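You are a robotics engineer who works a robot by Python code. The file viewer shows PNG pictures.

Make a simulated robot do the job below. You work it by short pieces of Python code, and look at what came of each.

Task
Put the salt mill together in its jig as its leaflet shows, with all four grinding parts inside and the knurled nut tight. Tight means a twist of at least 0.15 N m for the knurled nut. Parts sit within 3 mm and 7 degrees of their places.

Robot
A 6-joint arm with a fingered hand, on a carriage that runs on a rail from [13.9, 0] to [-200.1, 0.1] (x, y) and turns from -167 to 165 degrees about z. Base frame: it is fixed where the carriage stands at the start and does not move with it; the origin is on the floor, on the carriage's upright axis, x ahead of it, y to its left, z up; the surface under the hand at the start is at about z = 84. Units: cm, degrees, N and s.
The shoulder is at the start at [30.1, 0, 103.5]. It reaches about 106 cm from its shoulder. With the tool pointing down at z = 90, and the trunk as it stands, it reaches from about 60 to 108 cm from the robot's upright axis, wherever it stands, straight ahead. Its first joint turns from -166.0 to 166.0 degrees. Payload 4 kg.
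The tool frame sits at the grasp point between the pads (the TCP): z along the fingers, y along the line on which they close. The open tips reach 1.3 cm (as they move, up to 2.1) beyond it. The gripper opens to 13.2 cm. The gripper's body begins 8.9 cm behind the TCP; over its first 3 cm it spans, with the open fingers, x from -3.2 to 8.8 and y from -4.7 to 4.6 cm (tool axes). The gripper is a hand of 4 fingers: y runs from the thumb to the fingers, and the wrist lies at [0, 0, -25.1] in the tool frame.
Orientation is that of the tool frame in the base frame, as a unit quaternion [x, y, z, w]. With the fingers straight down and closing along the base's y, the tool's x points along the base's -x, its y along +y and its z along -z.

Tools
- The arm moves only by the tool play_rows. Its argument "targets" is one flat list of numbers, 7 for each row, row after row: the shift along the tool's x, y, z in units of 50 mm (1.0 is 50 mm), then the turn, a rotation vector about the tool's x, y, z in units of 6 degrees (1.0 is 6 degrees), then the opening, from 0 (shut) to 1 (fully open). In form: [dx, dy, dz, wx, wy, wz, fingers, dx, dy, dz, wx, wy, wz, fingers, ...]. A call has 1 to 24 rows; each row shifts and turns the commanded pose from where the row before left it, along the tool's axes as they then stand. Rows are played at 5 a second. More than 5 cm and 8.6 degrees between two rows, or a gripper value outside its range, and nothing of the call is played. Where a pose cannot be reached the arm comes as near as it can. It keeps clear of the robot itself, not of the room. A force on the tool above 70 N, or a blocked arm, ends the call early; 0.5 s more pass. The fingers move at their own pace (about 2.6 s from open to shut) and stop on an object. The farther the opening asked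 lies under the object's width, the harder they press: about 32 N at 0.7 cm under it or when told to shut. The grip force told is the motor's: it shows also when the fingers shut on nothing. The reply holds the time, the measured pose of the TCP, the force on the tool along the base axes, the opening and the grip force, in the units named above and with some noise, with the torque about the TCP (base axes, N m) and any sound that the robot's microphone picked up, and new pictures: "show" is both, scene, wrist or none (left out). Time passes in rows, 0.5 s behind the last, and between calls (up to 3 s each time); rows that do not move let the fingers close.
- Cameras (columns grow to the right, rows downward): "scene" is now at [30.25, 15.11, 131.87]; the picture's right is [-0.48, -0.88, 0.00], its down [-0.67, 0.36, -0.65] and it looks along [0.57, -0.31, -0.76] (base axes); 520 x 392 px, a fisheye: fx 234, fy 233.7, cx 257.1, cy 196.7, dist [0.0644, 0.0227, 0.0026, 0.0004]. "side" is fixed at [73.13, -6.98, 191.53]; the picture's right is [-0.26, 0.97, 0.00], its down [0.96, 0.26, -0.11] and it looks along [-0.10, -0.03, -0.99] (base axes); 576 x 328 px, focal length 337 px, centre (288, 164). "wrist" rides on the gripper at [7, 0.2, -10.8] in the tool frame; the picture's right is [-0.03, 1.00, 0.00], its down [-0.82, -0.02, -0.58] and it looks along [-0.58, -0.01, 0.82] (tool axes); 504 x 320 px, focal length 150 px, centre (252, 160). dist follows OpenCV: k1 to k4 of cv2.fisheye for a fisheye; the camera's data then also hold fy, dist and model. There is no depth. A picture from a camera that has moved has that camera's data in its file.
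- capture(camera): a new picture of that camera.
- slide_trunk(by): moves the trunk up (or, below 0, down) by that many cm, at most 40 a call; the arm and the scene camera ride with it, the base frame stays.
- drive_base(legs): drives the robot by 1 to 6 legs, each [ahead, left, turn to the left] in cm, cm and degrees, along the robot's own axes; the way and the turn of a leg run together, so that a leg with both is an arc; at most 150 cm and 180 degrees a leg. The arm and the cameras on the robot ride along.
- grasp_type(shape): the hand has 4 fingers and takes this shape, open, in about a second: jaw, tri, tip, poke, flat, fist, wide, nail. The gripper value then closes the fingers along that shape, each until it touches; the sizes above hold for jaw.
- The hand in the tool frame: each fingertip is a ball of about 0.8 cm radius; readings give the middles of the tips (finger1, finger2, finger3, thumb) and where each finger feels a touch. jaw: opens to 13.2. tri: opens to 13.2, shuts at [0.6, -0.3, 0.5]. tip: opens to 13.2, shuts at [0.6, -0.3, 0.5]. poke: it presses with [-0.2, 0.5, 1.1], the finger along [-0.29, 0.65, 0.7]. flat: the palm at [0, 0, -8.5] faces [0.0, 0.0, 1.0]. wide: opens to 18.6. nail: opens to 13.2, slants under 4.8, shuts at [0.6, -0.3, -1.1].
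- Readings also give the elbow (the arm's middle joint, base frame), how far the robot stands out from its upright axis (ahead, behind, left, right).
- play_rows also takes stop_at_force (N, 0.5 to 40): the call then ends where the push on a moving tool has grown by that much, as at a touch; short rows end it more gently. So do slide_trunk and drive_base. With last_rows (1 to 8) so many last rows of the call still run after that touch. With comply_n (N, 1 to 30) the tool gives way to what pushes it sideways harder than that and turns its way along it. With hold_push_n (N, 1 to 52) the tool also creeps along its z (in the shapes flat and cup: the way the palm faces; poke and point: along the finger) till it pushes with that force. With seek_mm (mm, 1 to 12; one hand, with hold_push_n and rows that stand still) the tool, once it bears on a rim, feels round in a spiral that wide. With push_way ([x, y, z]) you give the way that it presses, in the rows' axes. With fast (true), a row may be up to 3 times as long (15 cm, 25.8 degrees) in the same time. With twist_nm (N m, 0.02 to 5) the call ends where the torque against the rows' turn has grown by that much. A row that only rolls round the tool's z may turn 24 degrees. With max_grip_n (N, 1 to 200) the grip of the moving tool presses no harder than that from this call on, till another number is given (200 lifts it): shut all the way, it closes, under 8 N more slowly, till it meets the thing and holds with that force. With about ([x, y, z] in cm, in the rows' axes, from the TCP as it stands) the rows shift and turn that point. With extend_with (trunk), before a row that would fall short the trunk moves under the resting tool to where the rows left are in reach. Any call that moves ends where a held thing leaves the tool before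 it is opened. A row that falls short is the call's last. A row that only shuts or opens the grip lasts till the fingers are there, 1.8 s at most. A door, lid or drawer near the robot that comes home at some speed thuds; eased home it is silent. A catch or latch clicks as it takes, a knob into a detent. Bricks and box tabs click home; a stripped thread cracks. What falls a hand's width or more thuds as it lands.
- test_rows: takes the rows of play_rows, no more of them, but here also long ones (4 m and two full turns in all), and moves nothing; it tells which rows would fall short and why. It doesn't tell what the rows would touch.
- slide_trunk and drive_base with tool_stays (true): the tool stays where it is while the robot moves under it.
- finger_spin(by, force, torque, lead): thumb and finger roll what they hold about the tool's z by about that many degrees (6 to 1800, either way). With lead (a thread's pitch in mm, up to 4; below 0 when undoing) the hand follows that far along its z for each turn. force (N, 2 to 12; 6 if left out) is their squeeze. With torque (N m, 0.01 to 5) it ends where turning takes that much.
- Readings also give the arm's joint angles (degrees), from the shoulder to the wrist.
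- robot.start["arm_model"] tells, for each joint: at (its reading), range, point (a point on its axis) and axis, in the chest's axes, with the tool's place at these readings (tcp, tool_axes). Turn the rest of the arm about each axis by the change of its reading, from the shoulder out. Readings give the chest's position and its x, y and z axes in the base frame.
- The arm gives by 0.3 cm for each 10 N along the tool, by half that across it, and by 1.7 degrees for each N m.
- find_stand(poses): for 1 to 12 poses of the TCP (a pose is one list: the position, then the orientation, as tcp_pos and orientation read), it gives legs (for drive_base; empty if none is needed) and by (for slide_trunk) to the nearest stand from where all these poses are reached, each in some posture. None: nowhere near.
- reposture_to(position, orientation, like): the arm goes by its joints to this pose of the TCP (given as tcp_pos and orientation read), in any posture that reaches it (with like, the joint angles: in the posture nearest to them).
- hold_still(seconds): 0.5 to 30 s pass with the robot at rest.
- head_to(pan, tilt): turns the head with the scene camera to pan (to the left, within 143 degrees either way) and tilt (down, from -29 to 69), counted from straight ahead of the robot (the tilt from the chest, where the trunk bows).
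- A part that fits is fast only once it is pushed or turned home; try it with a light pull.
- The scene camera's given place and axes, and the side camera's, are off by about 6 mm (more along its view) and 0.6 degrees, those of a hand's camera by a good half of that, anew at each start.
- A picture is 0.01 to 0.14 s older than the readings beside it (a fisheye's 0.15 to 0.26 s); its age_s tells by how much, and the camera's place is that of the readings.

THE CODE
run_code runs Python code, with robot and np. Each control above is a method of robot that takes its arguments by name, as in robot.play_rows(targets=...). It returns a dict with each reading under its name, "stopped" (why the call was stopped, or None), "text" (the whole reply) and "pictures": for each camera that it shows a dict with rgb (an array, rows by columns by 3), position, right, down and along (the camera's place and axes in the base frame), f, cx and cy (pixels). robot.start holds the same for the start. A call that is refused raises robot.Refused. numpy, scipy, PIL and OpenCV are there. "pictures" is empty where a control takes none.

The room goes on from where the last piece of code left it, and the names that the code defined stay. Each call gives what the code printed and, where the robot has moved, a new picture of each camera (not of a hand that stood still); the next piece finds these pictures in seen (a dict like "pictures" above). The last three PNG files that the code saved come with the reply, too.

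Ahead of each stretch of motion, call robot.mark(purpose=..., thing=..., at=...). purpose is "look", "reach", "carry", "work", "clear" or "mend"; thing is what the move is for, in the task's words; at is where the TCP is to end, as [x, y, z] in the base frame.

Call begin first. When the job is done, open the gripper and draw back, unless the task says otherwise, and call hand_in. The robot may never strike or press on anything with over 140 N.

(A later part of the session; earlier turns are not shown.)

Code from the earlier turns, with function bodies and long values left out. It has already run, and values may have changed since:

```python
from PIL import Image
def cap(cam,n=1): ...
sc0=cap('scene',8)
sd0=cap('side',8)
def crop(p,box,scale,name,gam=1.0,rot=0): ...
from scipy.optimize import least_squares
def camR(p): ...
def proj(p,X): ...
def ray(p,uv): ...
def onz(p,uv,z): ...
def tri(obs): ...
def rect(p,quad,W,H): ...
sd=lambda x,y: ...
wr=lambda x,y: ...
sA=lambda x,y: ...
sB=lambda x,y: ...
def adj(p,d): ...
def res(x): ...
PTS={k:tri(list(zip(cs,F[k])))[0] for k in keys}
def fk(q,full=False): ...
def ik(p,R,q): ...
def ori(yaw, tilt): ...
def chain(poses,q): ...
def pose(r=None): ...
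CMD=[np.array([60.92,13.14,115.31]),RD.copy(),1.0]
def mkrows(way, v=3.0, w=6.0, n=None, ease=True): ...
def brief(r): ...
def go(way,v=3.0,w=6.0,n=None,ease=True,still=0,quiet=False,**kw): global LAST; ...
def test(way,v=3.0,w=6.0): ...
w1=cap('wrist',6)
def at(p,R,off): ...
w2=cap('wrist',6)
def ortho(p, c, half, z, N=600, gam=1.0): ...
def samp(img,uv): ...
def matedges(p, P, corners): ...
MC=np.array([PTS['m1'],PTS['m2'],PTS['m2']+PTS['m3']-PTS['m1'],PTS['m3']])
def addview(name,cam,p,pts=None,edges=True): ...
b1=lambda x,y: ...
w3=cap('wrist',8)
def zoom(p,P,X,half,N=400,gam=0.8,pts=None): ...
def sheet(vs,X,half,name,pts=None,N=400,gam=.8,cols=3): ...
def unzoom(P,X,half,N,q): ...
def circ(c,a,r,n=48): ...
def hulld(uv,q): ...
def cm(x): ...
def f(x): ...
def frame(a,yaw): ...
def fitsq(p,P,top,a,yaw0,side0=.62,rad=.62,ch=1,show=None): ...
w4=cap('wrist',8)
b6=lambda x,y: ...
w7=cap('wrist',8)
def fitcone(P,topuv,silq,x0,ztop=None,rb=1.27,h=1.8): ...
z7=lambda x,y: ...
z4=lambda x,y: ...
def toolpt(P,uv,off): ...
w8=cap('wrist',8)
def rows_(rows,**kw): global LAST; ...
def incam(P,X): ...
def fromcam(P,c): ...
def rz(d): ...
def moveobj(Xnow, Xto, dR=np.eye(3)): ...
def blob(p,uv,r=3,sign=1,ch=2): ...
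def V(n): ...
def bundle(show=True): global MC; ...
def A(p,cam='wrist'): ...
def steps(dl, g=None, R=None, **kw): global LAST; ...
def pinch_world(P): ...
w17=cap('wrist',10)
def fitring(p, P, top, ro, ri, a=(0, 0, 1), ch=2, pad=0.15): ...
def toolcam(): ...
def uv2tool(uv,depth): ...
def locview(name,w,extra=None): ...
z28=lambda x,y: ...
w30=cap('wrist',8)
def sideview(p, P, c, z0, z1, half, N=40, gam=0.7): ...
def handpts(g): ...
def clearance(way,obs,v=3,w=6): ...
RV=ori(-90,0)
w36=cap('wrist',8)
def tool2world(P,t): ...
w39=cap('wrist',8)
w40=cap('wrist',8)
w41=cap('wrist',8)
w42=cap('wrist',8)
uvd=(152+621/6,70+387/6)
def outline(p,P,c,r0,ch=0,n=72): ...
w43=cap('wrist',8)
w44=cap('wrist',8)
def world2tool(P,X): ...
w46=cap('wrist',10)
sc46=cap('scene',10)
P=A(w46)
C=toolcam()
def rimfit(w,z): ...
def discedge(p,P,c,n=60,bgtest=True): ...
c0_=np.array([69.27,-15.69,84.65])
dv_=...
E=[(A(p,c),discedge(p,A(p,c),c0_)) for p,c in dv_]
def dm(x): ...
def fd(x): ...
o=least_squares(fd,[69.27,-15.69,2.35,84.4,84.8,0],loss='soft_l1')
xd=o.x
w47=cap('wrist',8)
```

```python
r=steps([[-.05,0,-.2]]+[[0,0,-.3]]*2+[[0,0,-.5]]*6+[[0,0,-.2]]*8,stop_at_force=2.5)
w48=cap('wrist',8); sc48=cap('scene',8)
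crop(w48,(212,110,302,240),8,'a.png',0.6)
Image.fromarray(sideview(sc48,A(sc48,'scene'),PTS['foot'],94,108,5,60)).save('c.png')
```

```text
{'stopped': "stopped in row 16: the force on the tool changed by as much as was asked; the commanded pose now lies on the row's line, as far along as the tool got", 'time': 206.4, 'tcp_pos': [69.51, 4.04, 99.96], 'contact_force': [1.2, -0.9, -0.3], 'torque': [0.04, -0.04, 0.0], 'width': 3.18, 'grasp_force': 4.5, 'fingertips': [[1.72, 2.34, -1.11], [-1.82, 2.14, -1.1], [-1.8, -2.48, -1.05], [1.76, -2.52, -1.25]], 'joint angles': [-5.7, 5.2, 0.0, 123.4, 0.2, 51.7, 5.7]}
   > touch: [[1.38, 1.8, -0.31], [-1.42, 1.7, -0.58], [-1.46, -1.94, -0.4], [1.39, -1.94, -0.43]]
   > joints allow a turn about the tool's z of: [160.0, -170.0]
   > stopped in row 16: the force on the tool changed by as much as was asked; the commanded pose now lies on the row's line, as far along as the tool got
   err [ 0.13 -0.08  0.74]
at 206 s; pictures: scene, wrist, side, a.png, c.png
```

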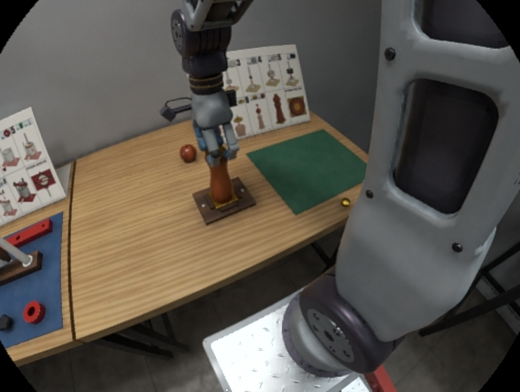

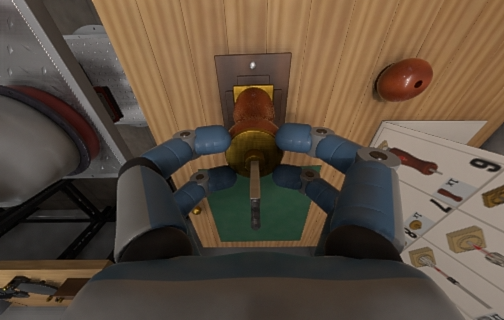

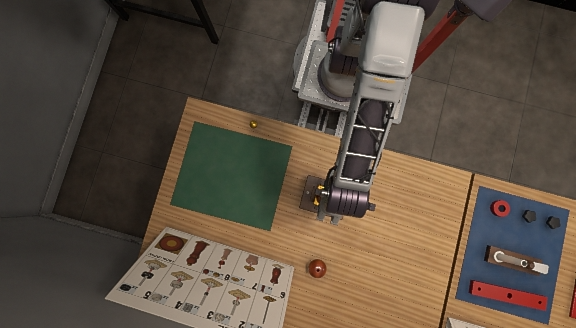

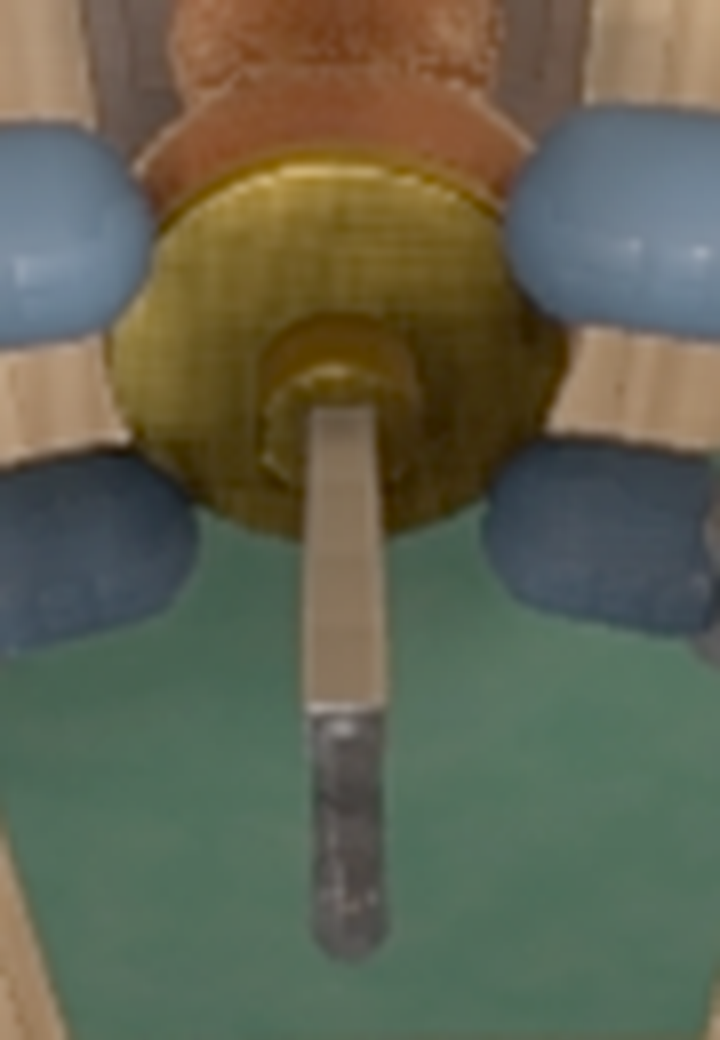

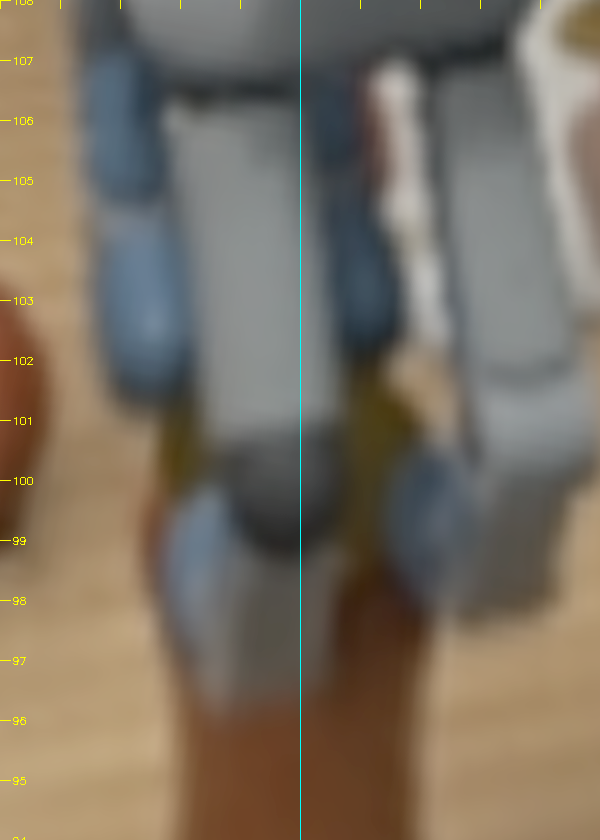

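```python
robot.mark(purpose='clear',thing='drive disc',at=(CMD[0]+[0,0,9]).round(1).tolist())
r=rows_([[0,0,0,0,0,0,.34]])
c0=CMD[0].copy()
r=go([(c0+[0,0,2],RV,.35),(c0+[.4,0,10],RV,.45)],v=2.6,quiet=True); print(r['stopped'],r['tcp_pos'])
robot.mark(purpose='reach',thing='mill head',at=[90.96,6.86,86.8])
r=robot.grasp_type(shape='jaw'); LAST=r; CMD[2]=1.0
way=[([80,5.5,108],RV,.75),([90,6.8,98],RV,.55),([90.9,6.9,91.8],RV,.5)]
clearance(way,[(69.5,3.85,106.8,.35),(69.5,3.85,101,2.9),(90.96,6.86,89,2.8)],v=3)
r=go(way,v=3.0,still=2)
w49=cap('wrist',8); sc49=cap('scene',8)
crop(w49,(192,90,322,200),8,'a.png',0.7)
Image.fromarray(sideview(sc49,A(sc49,'scene'),PTS['foot'],94,108,5,60)).save('c.png')
```

```text
{'stopped': None, 'time': 207.7, 'tcp_pos': [69.5, 4.06, 99.97], 'contact_force': [0.8, -0.1, 0.3], 'torque': [-0.01, -0.02, -0.01], 'width': 4.37, 'grasp_force': 0.0, 'fingertips': [[1.8, 3.02, -1.08], [-1.83, 3.0, -1.17], [-1.79, -3.02, -1.1], [1.86, -3.11, -1.1]], 'joint angles': [-5.7, 5.2, 0.0, 123.4, 0.2, 51.7, 5.8]}
   > mean force: [0.16, -0.14, 0.09]
   > joints allow a turn about the tool's z of: [160.0, -170.0]
None [69.83, 4.07, 109.85]
13 [[5.2, 8.0, 21.8], [3.2, 7.3, 20.9], [1.0, 6.8, 19.6], [1.6, 6.1, 18.4], [3.2, 5.8, 17.3], [5.5, 6.2, 15.9], [7.6, 7.0, 14.0], [9.6, 8.2, 11.7], [11.3, 9.0, 9.4], [12.1, 9.6, 7.0], [12.7, 10.2, 4.5], [13.0, 10.5, 2.7], [13.1, 10.6, 1.8]]
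{'stopped': None, 'time': 213.5, 'tcp_pos': [90.77, 6.92, 91.63], 'contact_force': [0.7, 0.0, -0.4], 'torque': [0.01, -0.01, -0.01], 'width': 6.54, 'grasp_force': 0.0, 'fingertips': [[1.81, 4.18, 0.49], [-1.78, 4.15, 0.46], [-1.74, -4.09, 0.52], [1.71, -4.08, 0.53]], 'joint angles': [-6.4, 36.2, 0.0, 89.3, 0.2, 54.9, 6.4]}
   > mean force: [0.09, -0.06, -0.45]
   > joints allow a turn about the tool's z of: [160.0, -170.0]
   err [-0.13  0.02 -0.17] [ 0.08  0.4  -0.08]
at 214 s; pictures: scene, wrist, side, a.png, c.png
```

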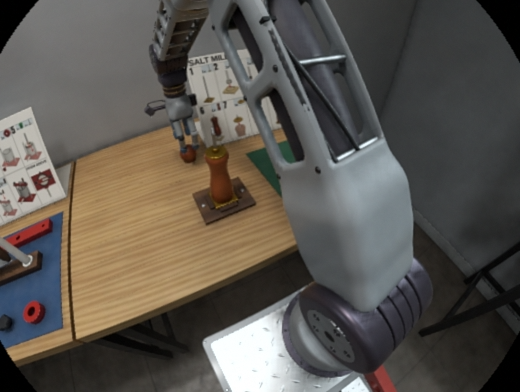

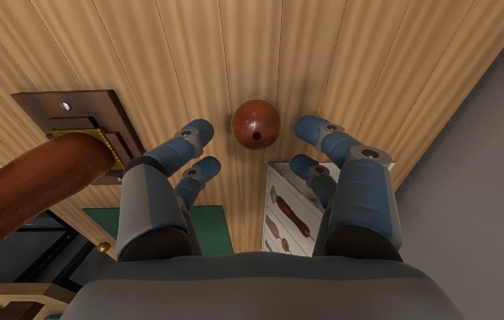

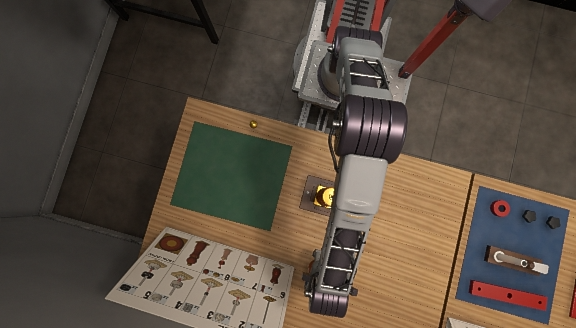

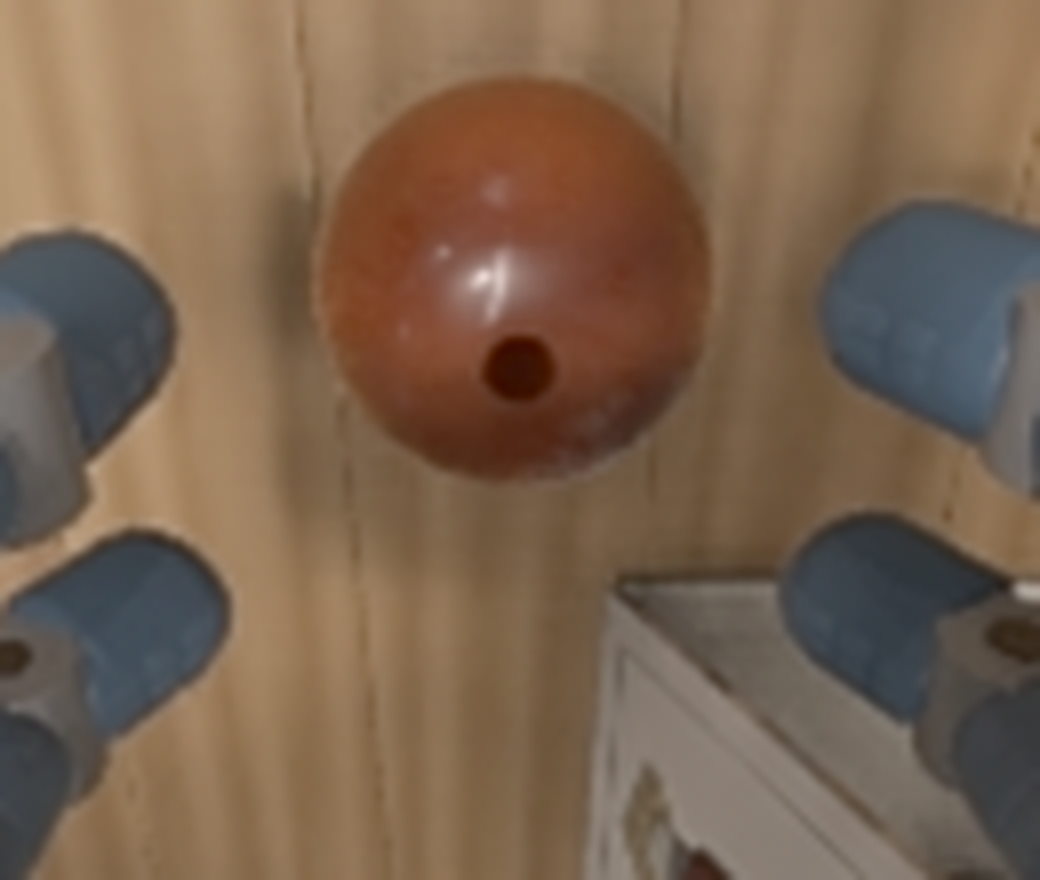

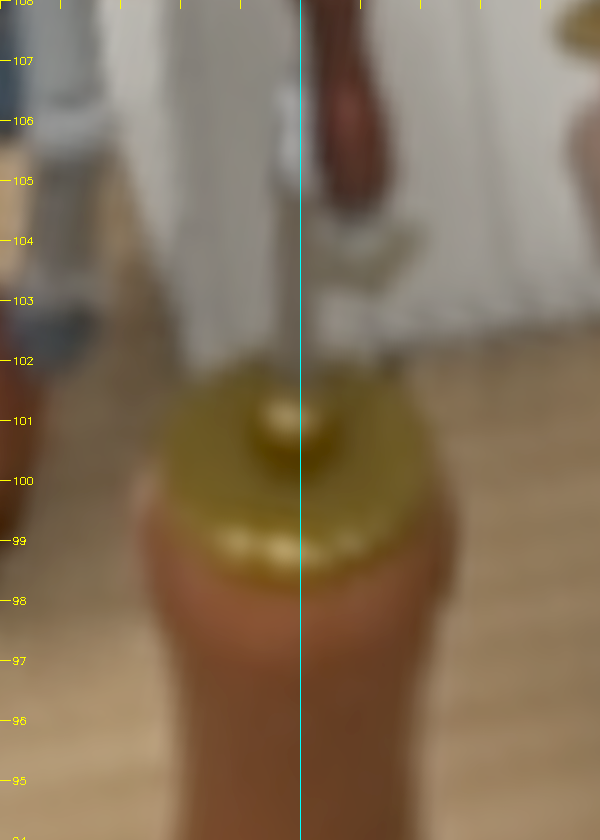

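```python
uvk=blob(w49,(256.9,136.1),6,-1,0); print(uvk)
uvk=np.array([192+519/8,90+369/8])
addview('w49','wrist',w49,{'head':uvk,'s2':blob(w49,(66,105),4)})
for n,w_ in (('w30',w30),('w40',w40),('w41',w41),('w46',w46),('w39',w39)):
    u=proj(A(w_),PTS['head'])[0]; b=blob(w_,u,4,-1,0); print(n,(b-u).round(1))
bundle(False); P=A(w49); print(w49['dv'].round(2),PTS['head'])
cen=np.array([-.1,0.0,.45])
Xk=onz(P,uvk,PTS['head'][2]); d=np.r_[Xk[:2],86.35]-tool2world(P,cen); print(Xk,d)
c0=CMD[0].copy()
r=go([(c0+d*[1,1,.4],RV,.5),(c0+d,RV,.48)],v=1.2)
w50=cap('wrist',8)
crop(w50,(192,100,322,200),8,'a.png',0.7)
```

```text
[256.99051686 136.8778006 ]
w49 51
w30 [0.4 1. ]
w40 [ 0.9 -0.2]
w41 [ 0.5 -0.2]
w46 [ 0.7 -0.1]
w39 [ 0.5 -0.1]
[ 0.04  0.   -0.05  0.04 -0.1  -0.06] [90.99150509  6.88291711 89.02349177]
[90.9925014   6.8849082  89.02349177] [ 0.23022176  0.17857692 -4.87598854]
{'stopped': None, 'time': 215.2, 'tcp_pos': [91.03, 7.03, 86.72], 'contact_force': [0.5, 0.1, -0.3], 'torque': [-0.04, 0.0, -0.01], 'width': 6.42, 'grasp_force': 0.1, 'fingertips': [[1.8, 3.97, 0.48], [-1.83, 4.04, 0.51], [-1.81, -3.99, 0.52], [1.78, -3.98, 0.53]], 'joint angles': [-6.5, 40.1, 0.0, 90.5, 0.2, 49.7, 6.6]}
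   > joints allow a turn about the tool's z of: [160.0, -180.0]
   err [-0.1  -0.05 -0.2 ] [ 0.08  0.4  -0.08]
at 215 s; pictures: scene, wrist, side, a.png
```

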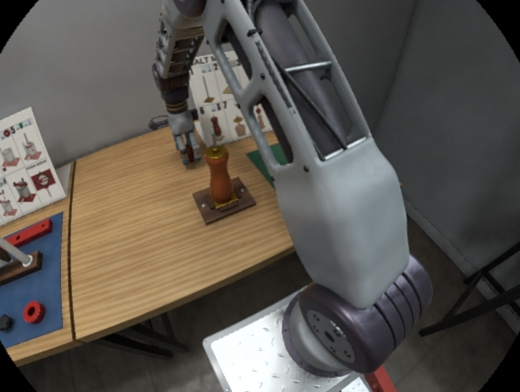

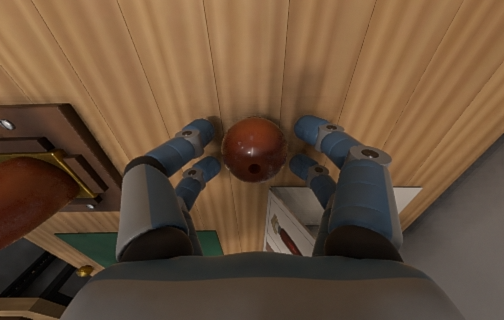

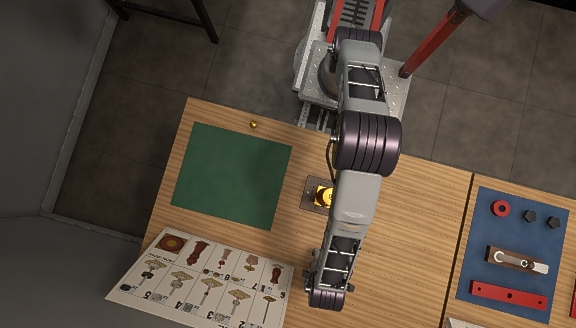

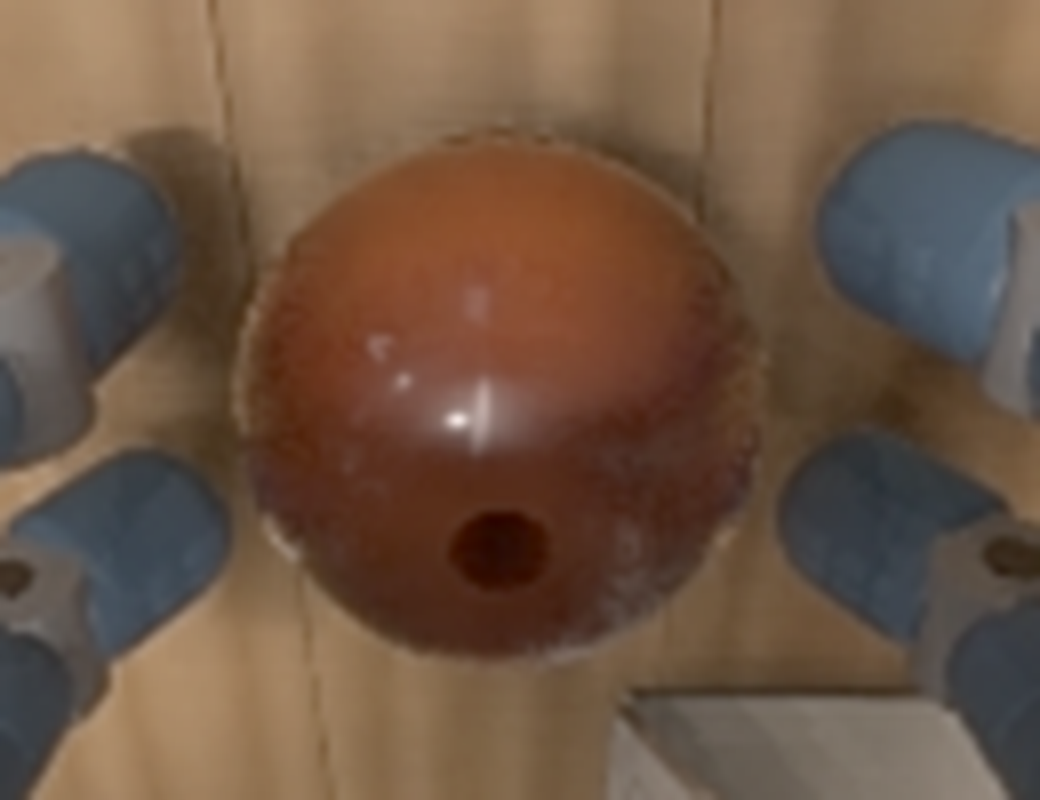

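```python
uvk=np.array([192+500/8,100+550/8])
addview('w50','wrist',w50,{'head':uvk}); bundle(False); P=A(w50); print(w50['dv'].round(2),PTS['head'])
kt0=world2tool(P,onz(P,uvk,PTS['head'][2])); print('hole in tool',kt0)
e=kt0[:2]-np.array([-.1,0.0]); print(e); assert np.abs(e).max()<.3
r=steps([RV@np.r_[e,0],[0,0,0]],g=[.44,.2],max_grip_n=8)
w51=cap('wrist',8)
crop(w51,(192,100,322,200),8,'a.png',0.7)
```

```text
w50 43
[ 0.03  0.08  0.01  0.06 -0.19  0.02] [90.98432049  6.88854066 89.02721712]
hole in tool [-0.18882983 -0.06428289 -2.2327213 ]
[-0.08882983 -0.06428289]
{'stopped': None, 'time': 216.7, 'tcp_pos': [90.96, 6.99, 86.68], 'contact_force': [0.6, -0.2, -0.1], 'torque': [-0.01, -0.03, 0.06], 'width': 4.13, 'grasp_force': 8.3, 'fingertips': [[1.82, 2.88, 0.49], [-1.89, 2.64, 0.55], [-1.78, -2.66, 0.52], [1.87, -2.75, 0.5]], 'joint angles': [-6.5, 40.0, 0.0, 90.7, 0.2, 49.6, 6.5]}
   > touch: [[1.52, 2.34, 0.55], [-1.6, 2.24, 0.41], [-1.57, -2.2, 0.38], [1.64, -2.28, 0.4]]
   > joints allow a turn about the tool's z of: [160.0, -180.0]
   err [-0.11  0.   -0.24]
at 217 s; pictures: scene, wrist, side, a.png
```

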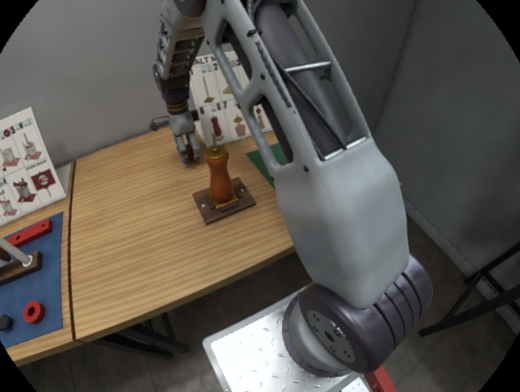

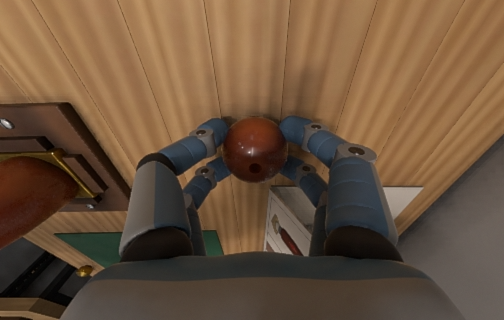

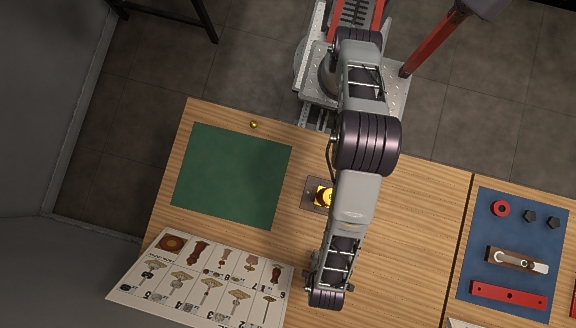

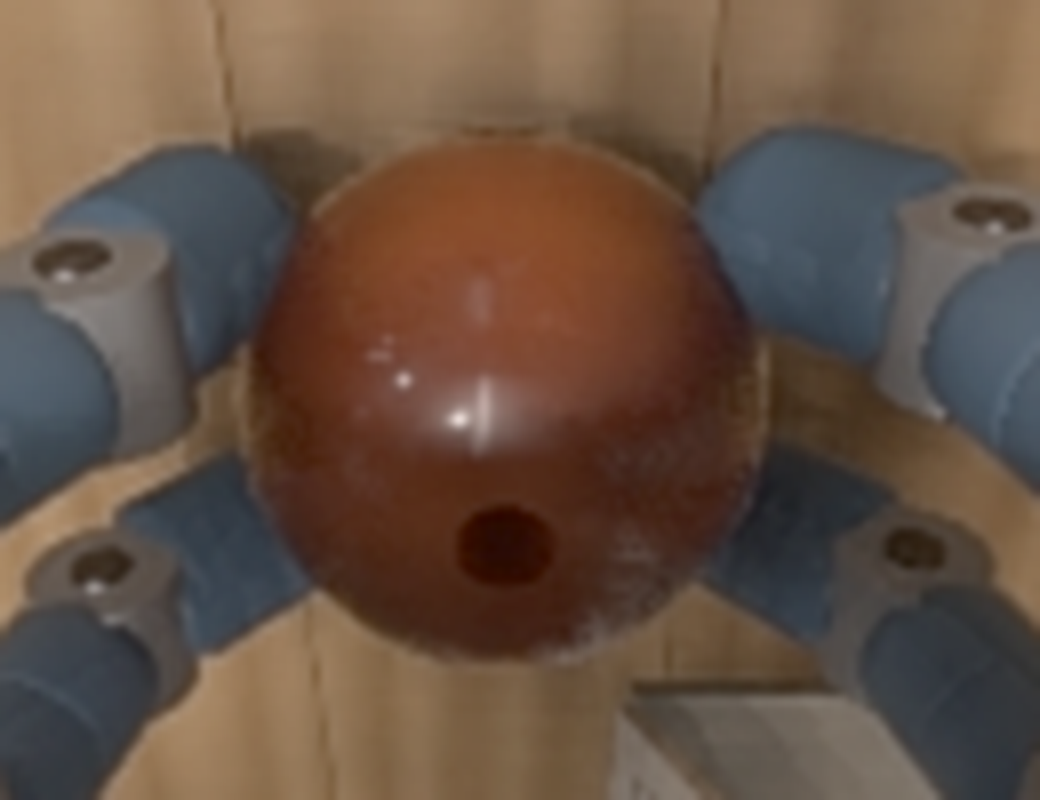

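```python
CMD[0]=CMD[0]+np.array([-.08,0,-.15])
robot.mark(purpose='carry',thing='mill head',at=[69.5,3.9,103.7])
tg=np.array([69.47,3.95,110.25])
c0=CMD[0].copy()
way=[(c0+[-.1,0,2.],RV,.2),([83,6,106],RV,.2),([74,4.5,111.3],RV,.2),(tg,RV,.2)]
clearance(way,[(69.5,3.85,106.8,.35),(69.5,3.85,101,2.9)],v=2.4)
r=go(way,v=2.4,still=2)
w52=cap('wrist',10); sc52=cap('scene',10)
crop(w52,(192,50,322,200),7,'a.png',0.7)
Image.fromarray(sideview(sc52,A(sc52,'scene'),PTS['tip'],99,115,5,60)).save('c.png')
```

```text
18 [[15.1, 12.6], [15.0, 12.5], [14.7, 12.2], [14.1, 11.6], [13.4, 10.8], [12.4, 9.9], [11.3, 9.1], [10.1, 8.7], [8.8, 8.6], [7.8, 8.3], [7.0, 8.2], [6.3, 8.1], [5.3, 8.2], [4.5, 8.6], [3.6, 8.8], [2.9, 8.5], [2.7, 8.1], [2.8, 7.8]]
{'stopped': None, 'time': 220.8, 'tcp_pos': [69.68, 3.89, 110.33], 'contact_force': [0.2, -0.5, -0.9], 'torque': [0.0, -0.01, 0.02], 'width': 4.09, 'grasp_force': 7.9, 'fingertips': [[1.82, 2.88, 0.49], [-1.89, 2.64, 0.55], [-1.78, -2.66, 0.52], [1.87, -2.75, 0.5]], 'joint angles': [-5.6, -0.6, 0.0, 112.8, 0.1, 68.1, 5.6]}
   > mean force: [-0.13, 0.16, -0.52]
   > touch: [[1.52, 2.35, 0.49], [-1.61, 2.13, 0.46], [-1.56, -2.15, 0.43], [1.53, -2.27, 0.35]]
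   > joints allow a turn about the tool's z of: [160.0, -170.0]
   err [ 0.21 -0.06  0.08] [ 0.08  0.4  -0.08]
at 221 s; pictures: scene, wrist, side, a.png, c.png
```

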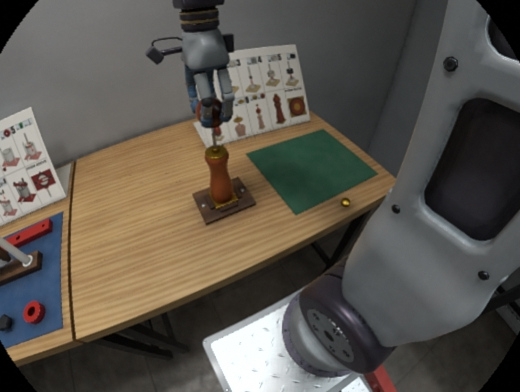

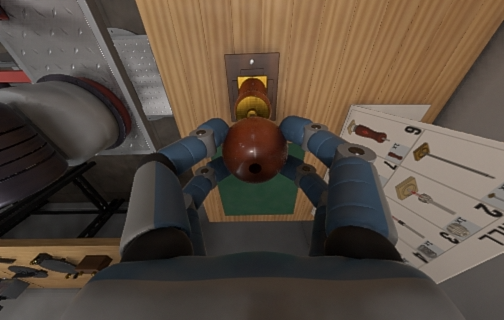

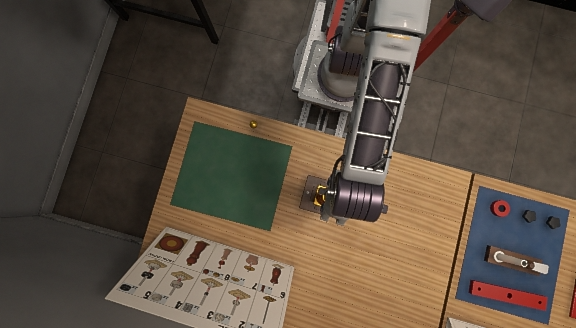

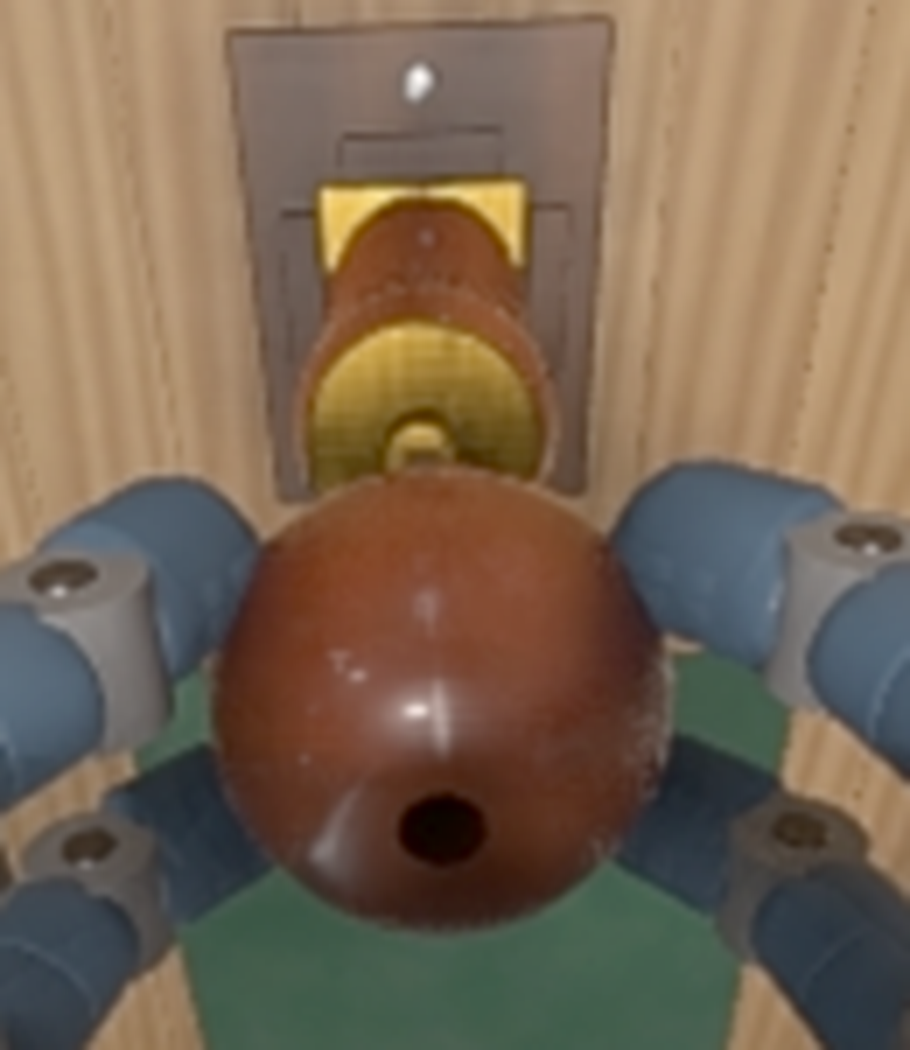

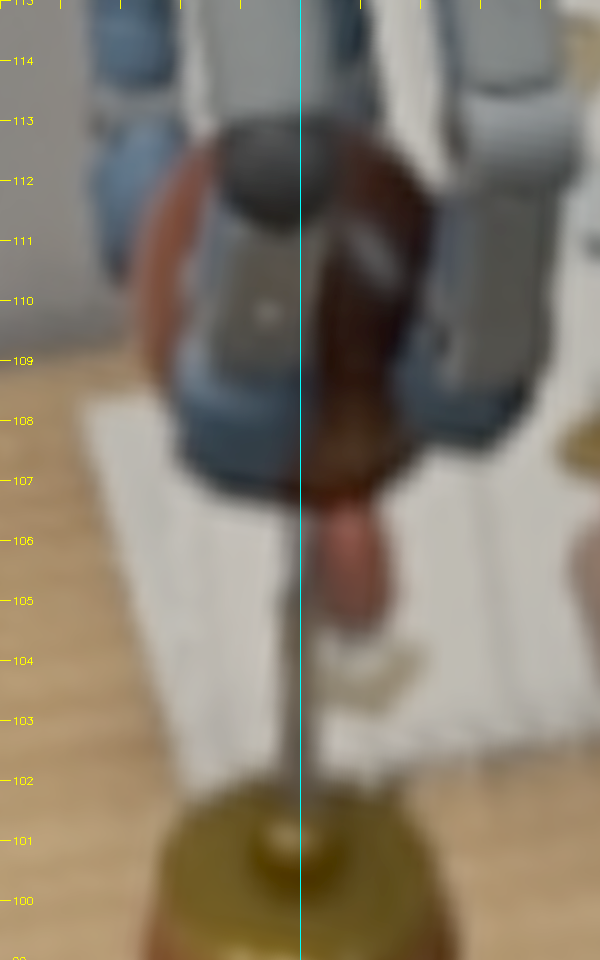

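```python
addview('w52','wrist',w52,{'s2':blob(w52,(251.8,61.5))}); bundle(False); P=A(w52); print(w52['dv'].round(2),PTS['tip'])
C=toolcam(); dd=ray(C,(192+443/7,50+829/7)); kt=C['position']+dd*(-2.25-C['position'][2])/dd[2]; print(kt)
Xt=tool2world(P,kt); Xb=tool2world(P,kt+[0,0,5.15]); print(Xt,Xb)
d=(PTS['tip']-(Xt+Xb)/2)*[1,1,0]; print(d); assert np.abs(d).max()<.35
r=steps([d+[0,0,-.2]]+[[0,0,-.35]]*15+[[0,0,-.2]]*8,stop_at_force=2.5)
w53=cap('wrist',10); sc53=cap('scene',10)
crop(w53,(212,100,302,200),10,'a.png',0.6)
Image.fromarray(sideview(sc53,A(sc53,'scene'),PTS['tip'],95,111,5,60)).save('c.png')
```

```text
w52 84
[-0.04  0.   -0.01  0.02  0.09  0.04] [ 69.50193848   3.83940289 106.74630592]
[-0.14727177 -0.00791477 -2.25      ]
[ 69.67543183   3.68787836 112.58173992] [ 69.65113765   3.70386396 107.43182203]
[-0.16134626  0.14353173 -0.        ]
{'stopped': None, 'time': 226.2, 'tcp_pos': [69.45, 4.08, 103.31], 'contact_force': [0.3, -1.3, 0.3], 'torque': [-0.03, 0.0, -0.01], 'width': 4.1, 'grasp_force': 7.9, 'fingertips': [[1.71, 2.74, 0.53], [-1.89, 2.64, 0.55], [-1.78, -2.66, 0.52], [1.87, -2.75, 0.5]], 'joint angles': [-5.8, 2.7, 0.0, 120.3, 0.1, 57.3, 5.9]}
   > touch: [[1.5, 2.36, 0.42], [-1.57, 2.18, 0.43], [-1.52, -2.21, 0.46], [1.64, -2.25, 0.43]]
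   > joints allow a turn about the tool's z of: [160.0, -170.0]
   err [ 0.14 -0.01  0.11]
at 226 s; pictures: scene, wrist, side, a.png, c.png
```

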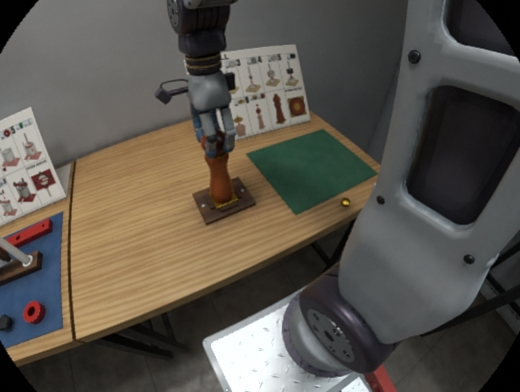

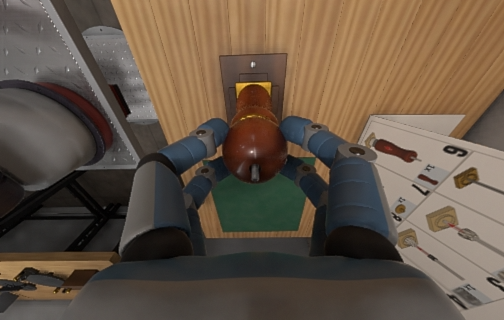

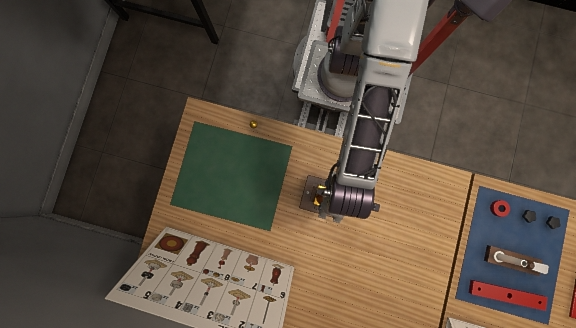

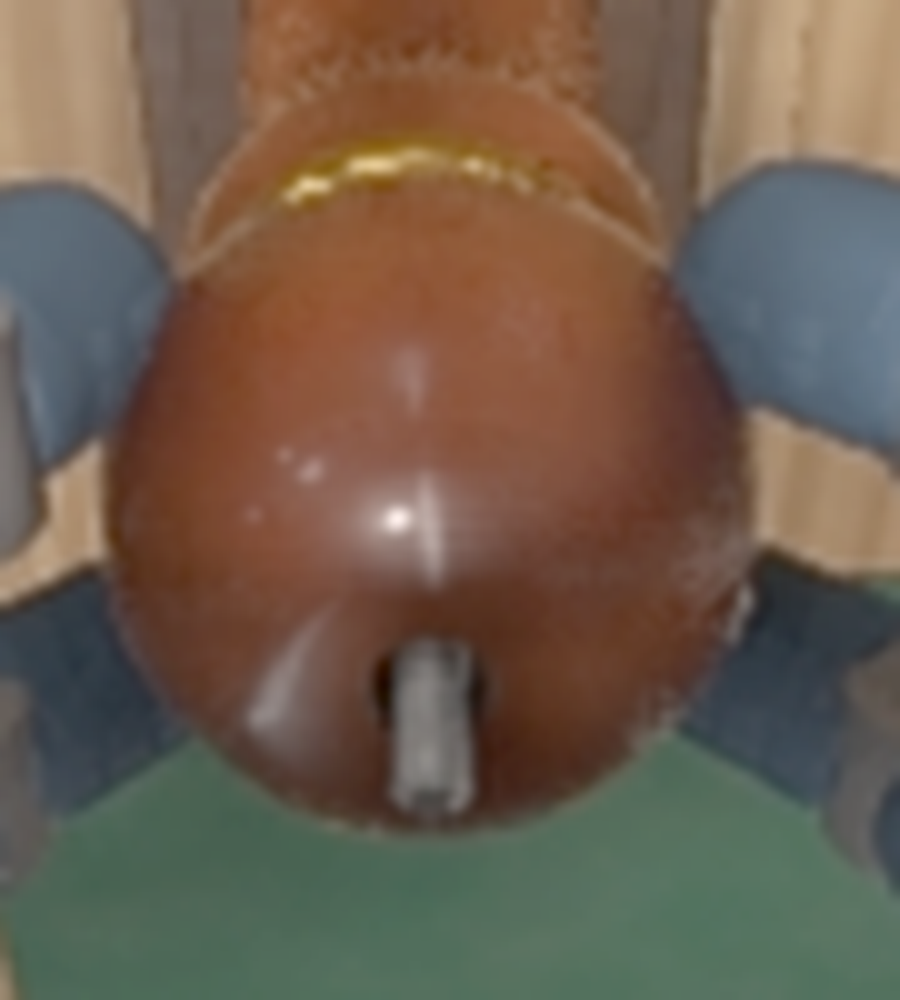

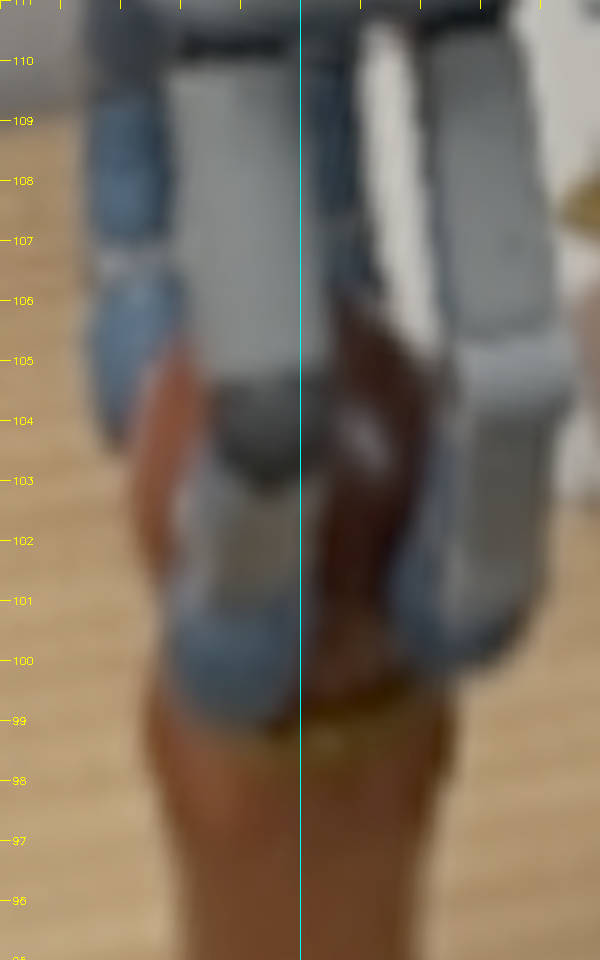

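```python
r=steps([[0,0,-.12]]*7,stop_at_force=2.5)
w54=cap('wrist',10)
crop(w54,(212,100,302,200),10,'a.png',0.6)
```

```text
{'stopped': "stopped in row 2: the force on the tool changed by as much as was asked; the commanded pose now lies on the row's line, as far along as the tool got", 'time': 227.1, 'tcp_pos': [69.42, 4.08, 103.29], 'contact_force': [0.4, -1.0, 1.6], 'torque': [-0.04, 0.02, 0.0], 'width': 4.06, 'grasp_force': 7.8, 'fingertips': [[1.71, 2.74, 0.53], [-1.89, 2.64, 0.55], [-1.78, -2.66, 0.52], [1.87, -2.75, 0.5]], 'joint angles': [-5.8, 2.7, 0.0, 120.4, 0.1, 57.2, 5.9]}
   > touch: [[1.49, 2.31, 0.43], [-1.57, 2.25, 0.38], [-1.45, -2.2, 0.47], [1.65, -2.18, 0.51]]
   > joints allow a turn about the tool's z of: [160.0, -170.0]
   > stopped in row 2: the force on the tool changed by as much as was asked; the commanded pose now lies on the row's line, as far along as the tool got
   err [ 0.11 -0.01  0.93]
at 227 s; pictures: scene, wrist, side, a.png
```

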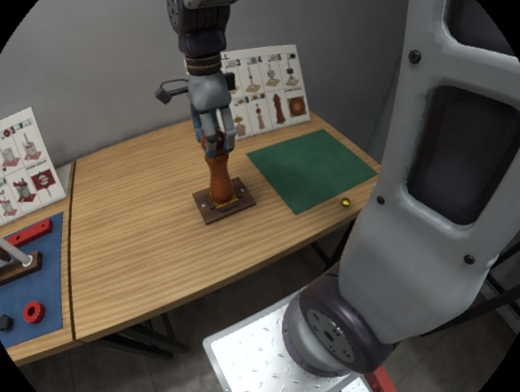

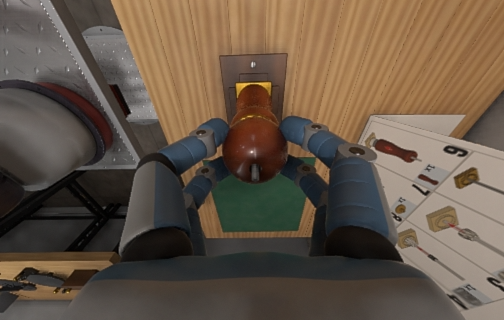

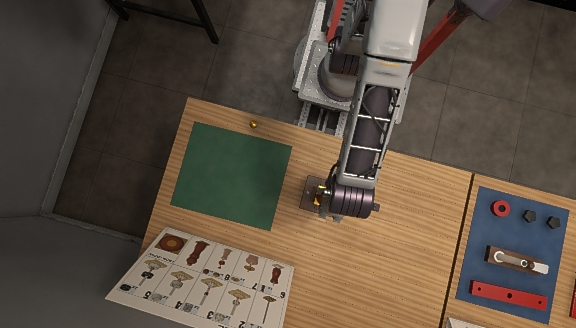

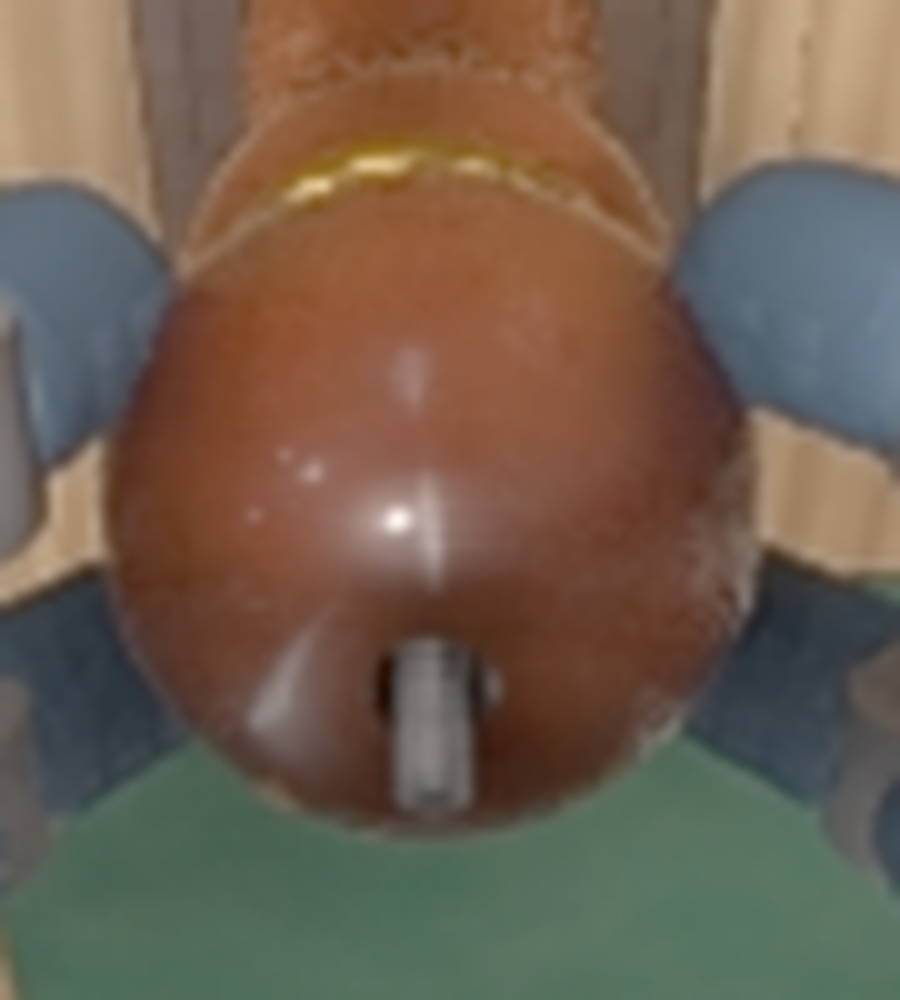

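```python
robot.mark(purpose='clear',thing='mill head',at=(CMD[0]+[0,0,6]).round(1).tolist())
r=robot.grasp_type(shape='tip'); LAST=r; CMD[2]=1.0; CMD[1]=RV
RN=ori(12,0); PN=np.array([1.72,0,.45])
nut=np.array([52.85,-24.3,84.87])
robot.mark(purpose='reach',thing='knurled nut',at=at(nut,RN,PN).round(1).tolist())
c0=CMD[0].copy()
way=[(c0+[0,-.5,6],RV,.9),([66,-8,109.5],ori(-60,0),.6),(at(nut+[2,2.5,13],ori(-10,0),PN),ori(-10,0),.35),(at(nut+[0,0,3.6],RN,PN),RN,.28)]
clearance(way,[(69.5,3.85,106.8,.35),(69.5,3.85,105.5,2.9)],v=3,w=7); test(way,v=3,w=7)
r=go(way,v=3.0,w=7,still=2)
w55=cap('wrist',8); sc55=cap('scene',8); sd55=cap('side',6)
crop(w55,(202,75,312,175),9,'a.png',0.7)
Image.fromarray(sideview(sc55,A(sc55,'scene'),PTS['tip'],82,110,5,36)).save('c.png')
```

```text
19 [[5.4, 3.5], [5.9, 3.5], [5.8, 4.1], [4.8, 3.4], [3.6, 2.7], [3.9, 2.9], [6.0, 4.4], [7.8, 6.2], [9.6, 7.8], [11.3, 9.6], [13.6, 11.4], [16.2, 13.8], [18.6, 16.1], [20.4, 17.8], [21.8, 19.2], [23.0, 20.4], [24.1, 21.5], [24.7, 22.1], [24.9, 22.4]]
19 every row is in reach
fingertips at the last pose, as now bent (base frame): [[51.1, -17.2, 88.4], [54.6, -16.4, 88.4], [57.6, -30.6, 88.4], [54.1, -31.3, 88.4]]
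{'stopped': None, 'time': 232.4, 'tcp_pos': [54.21, -23.89, 88.97], 'contact_force': [-0.5, 0.3, -0.8], 'torque': [0.0, 0.01, -0.01], 'width': 3.79, 'grasp_force': 0.0, 'fingertips': [[1.77, 2.58, 0.5], [-1.74, 2.62, 0.47], [-1.85, -2.6, 0.48], [1.91, -2.56, 0.49]], 'joint angles': [44.4, 10.2, 0.0, 139.3, -0.5, 30.5, -145.8]}
   > mean force: [0.4, -0.41, -0.34]
   > joints allow a turn about the tool's z of: [320.0, -20.0]
   err [-0.32  0.05  0.05] [-0.15  0.33 -0.18]
at 232 s; pictures: scene, wrist, side, a.png, c.png
```

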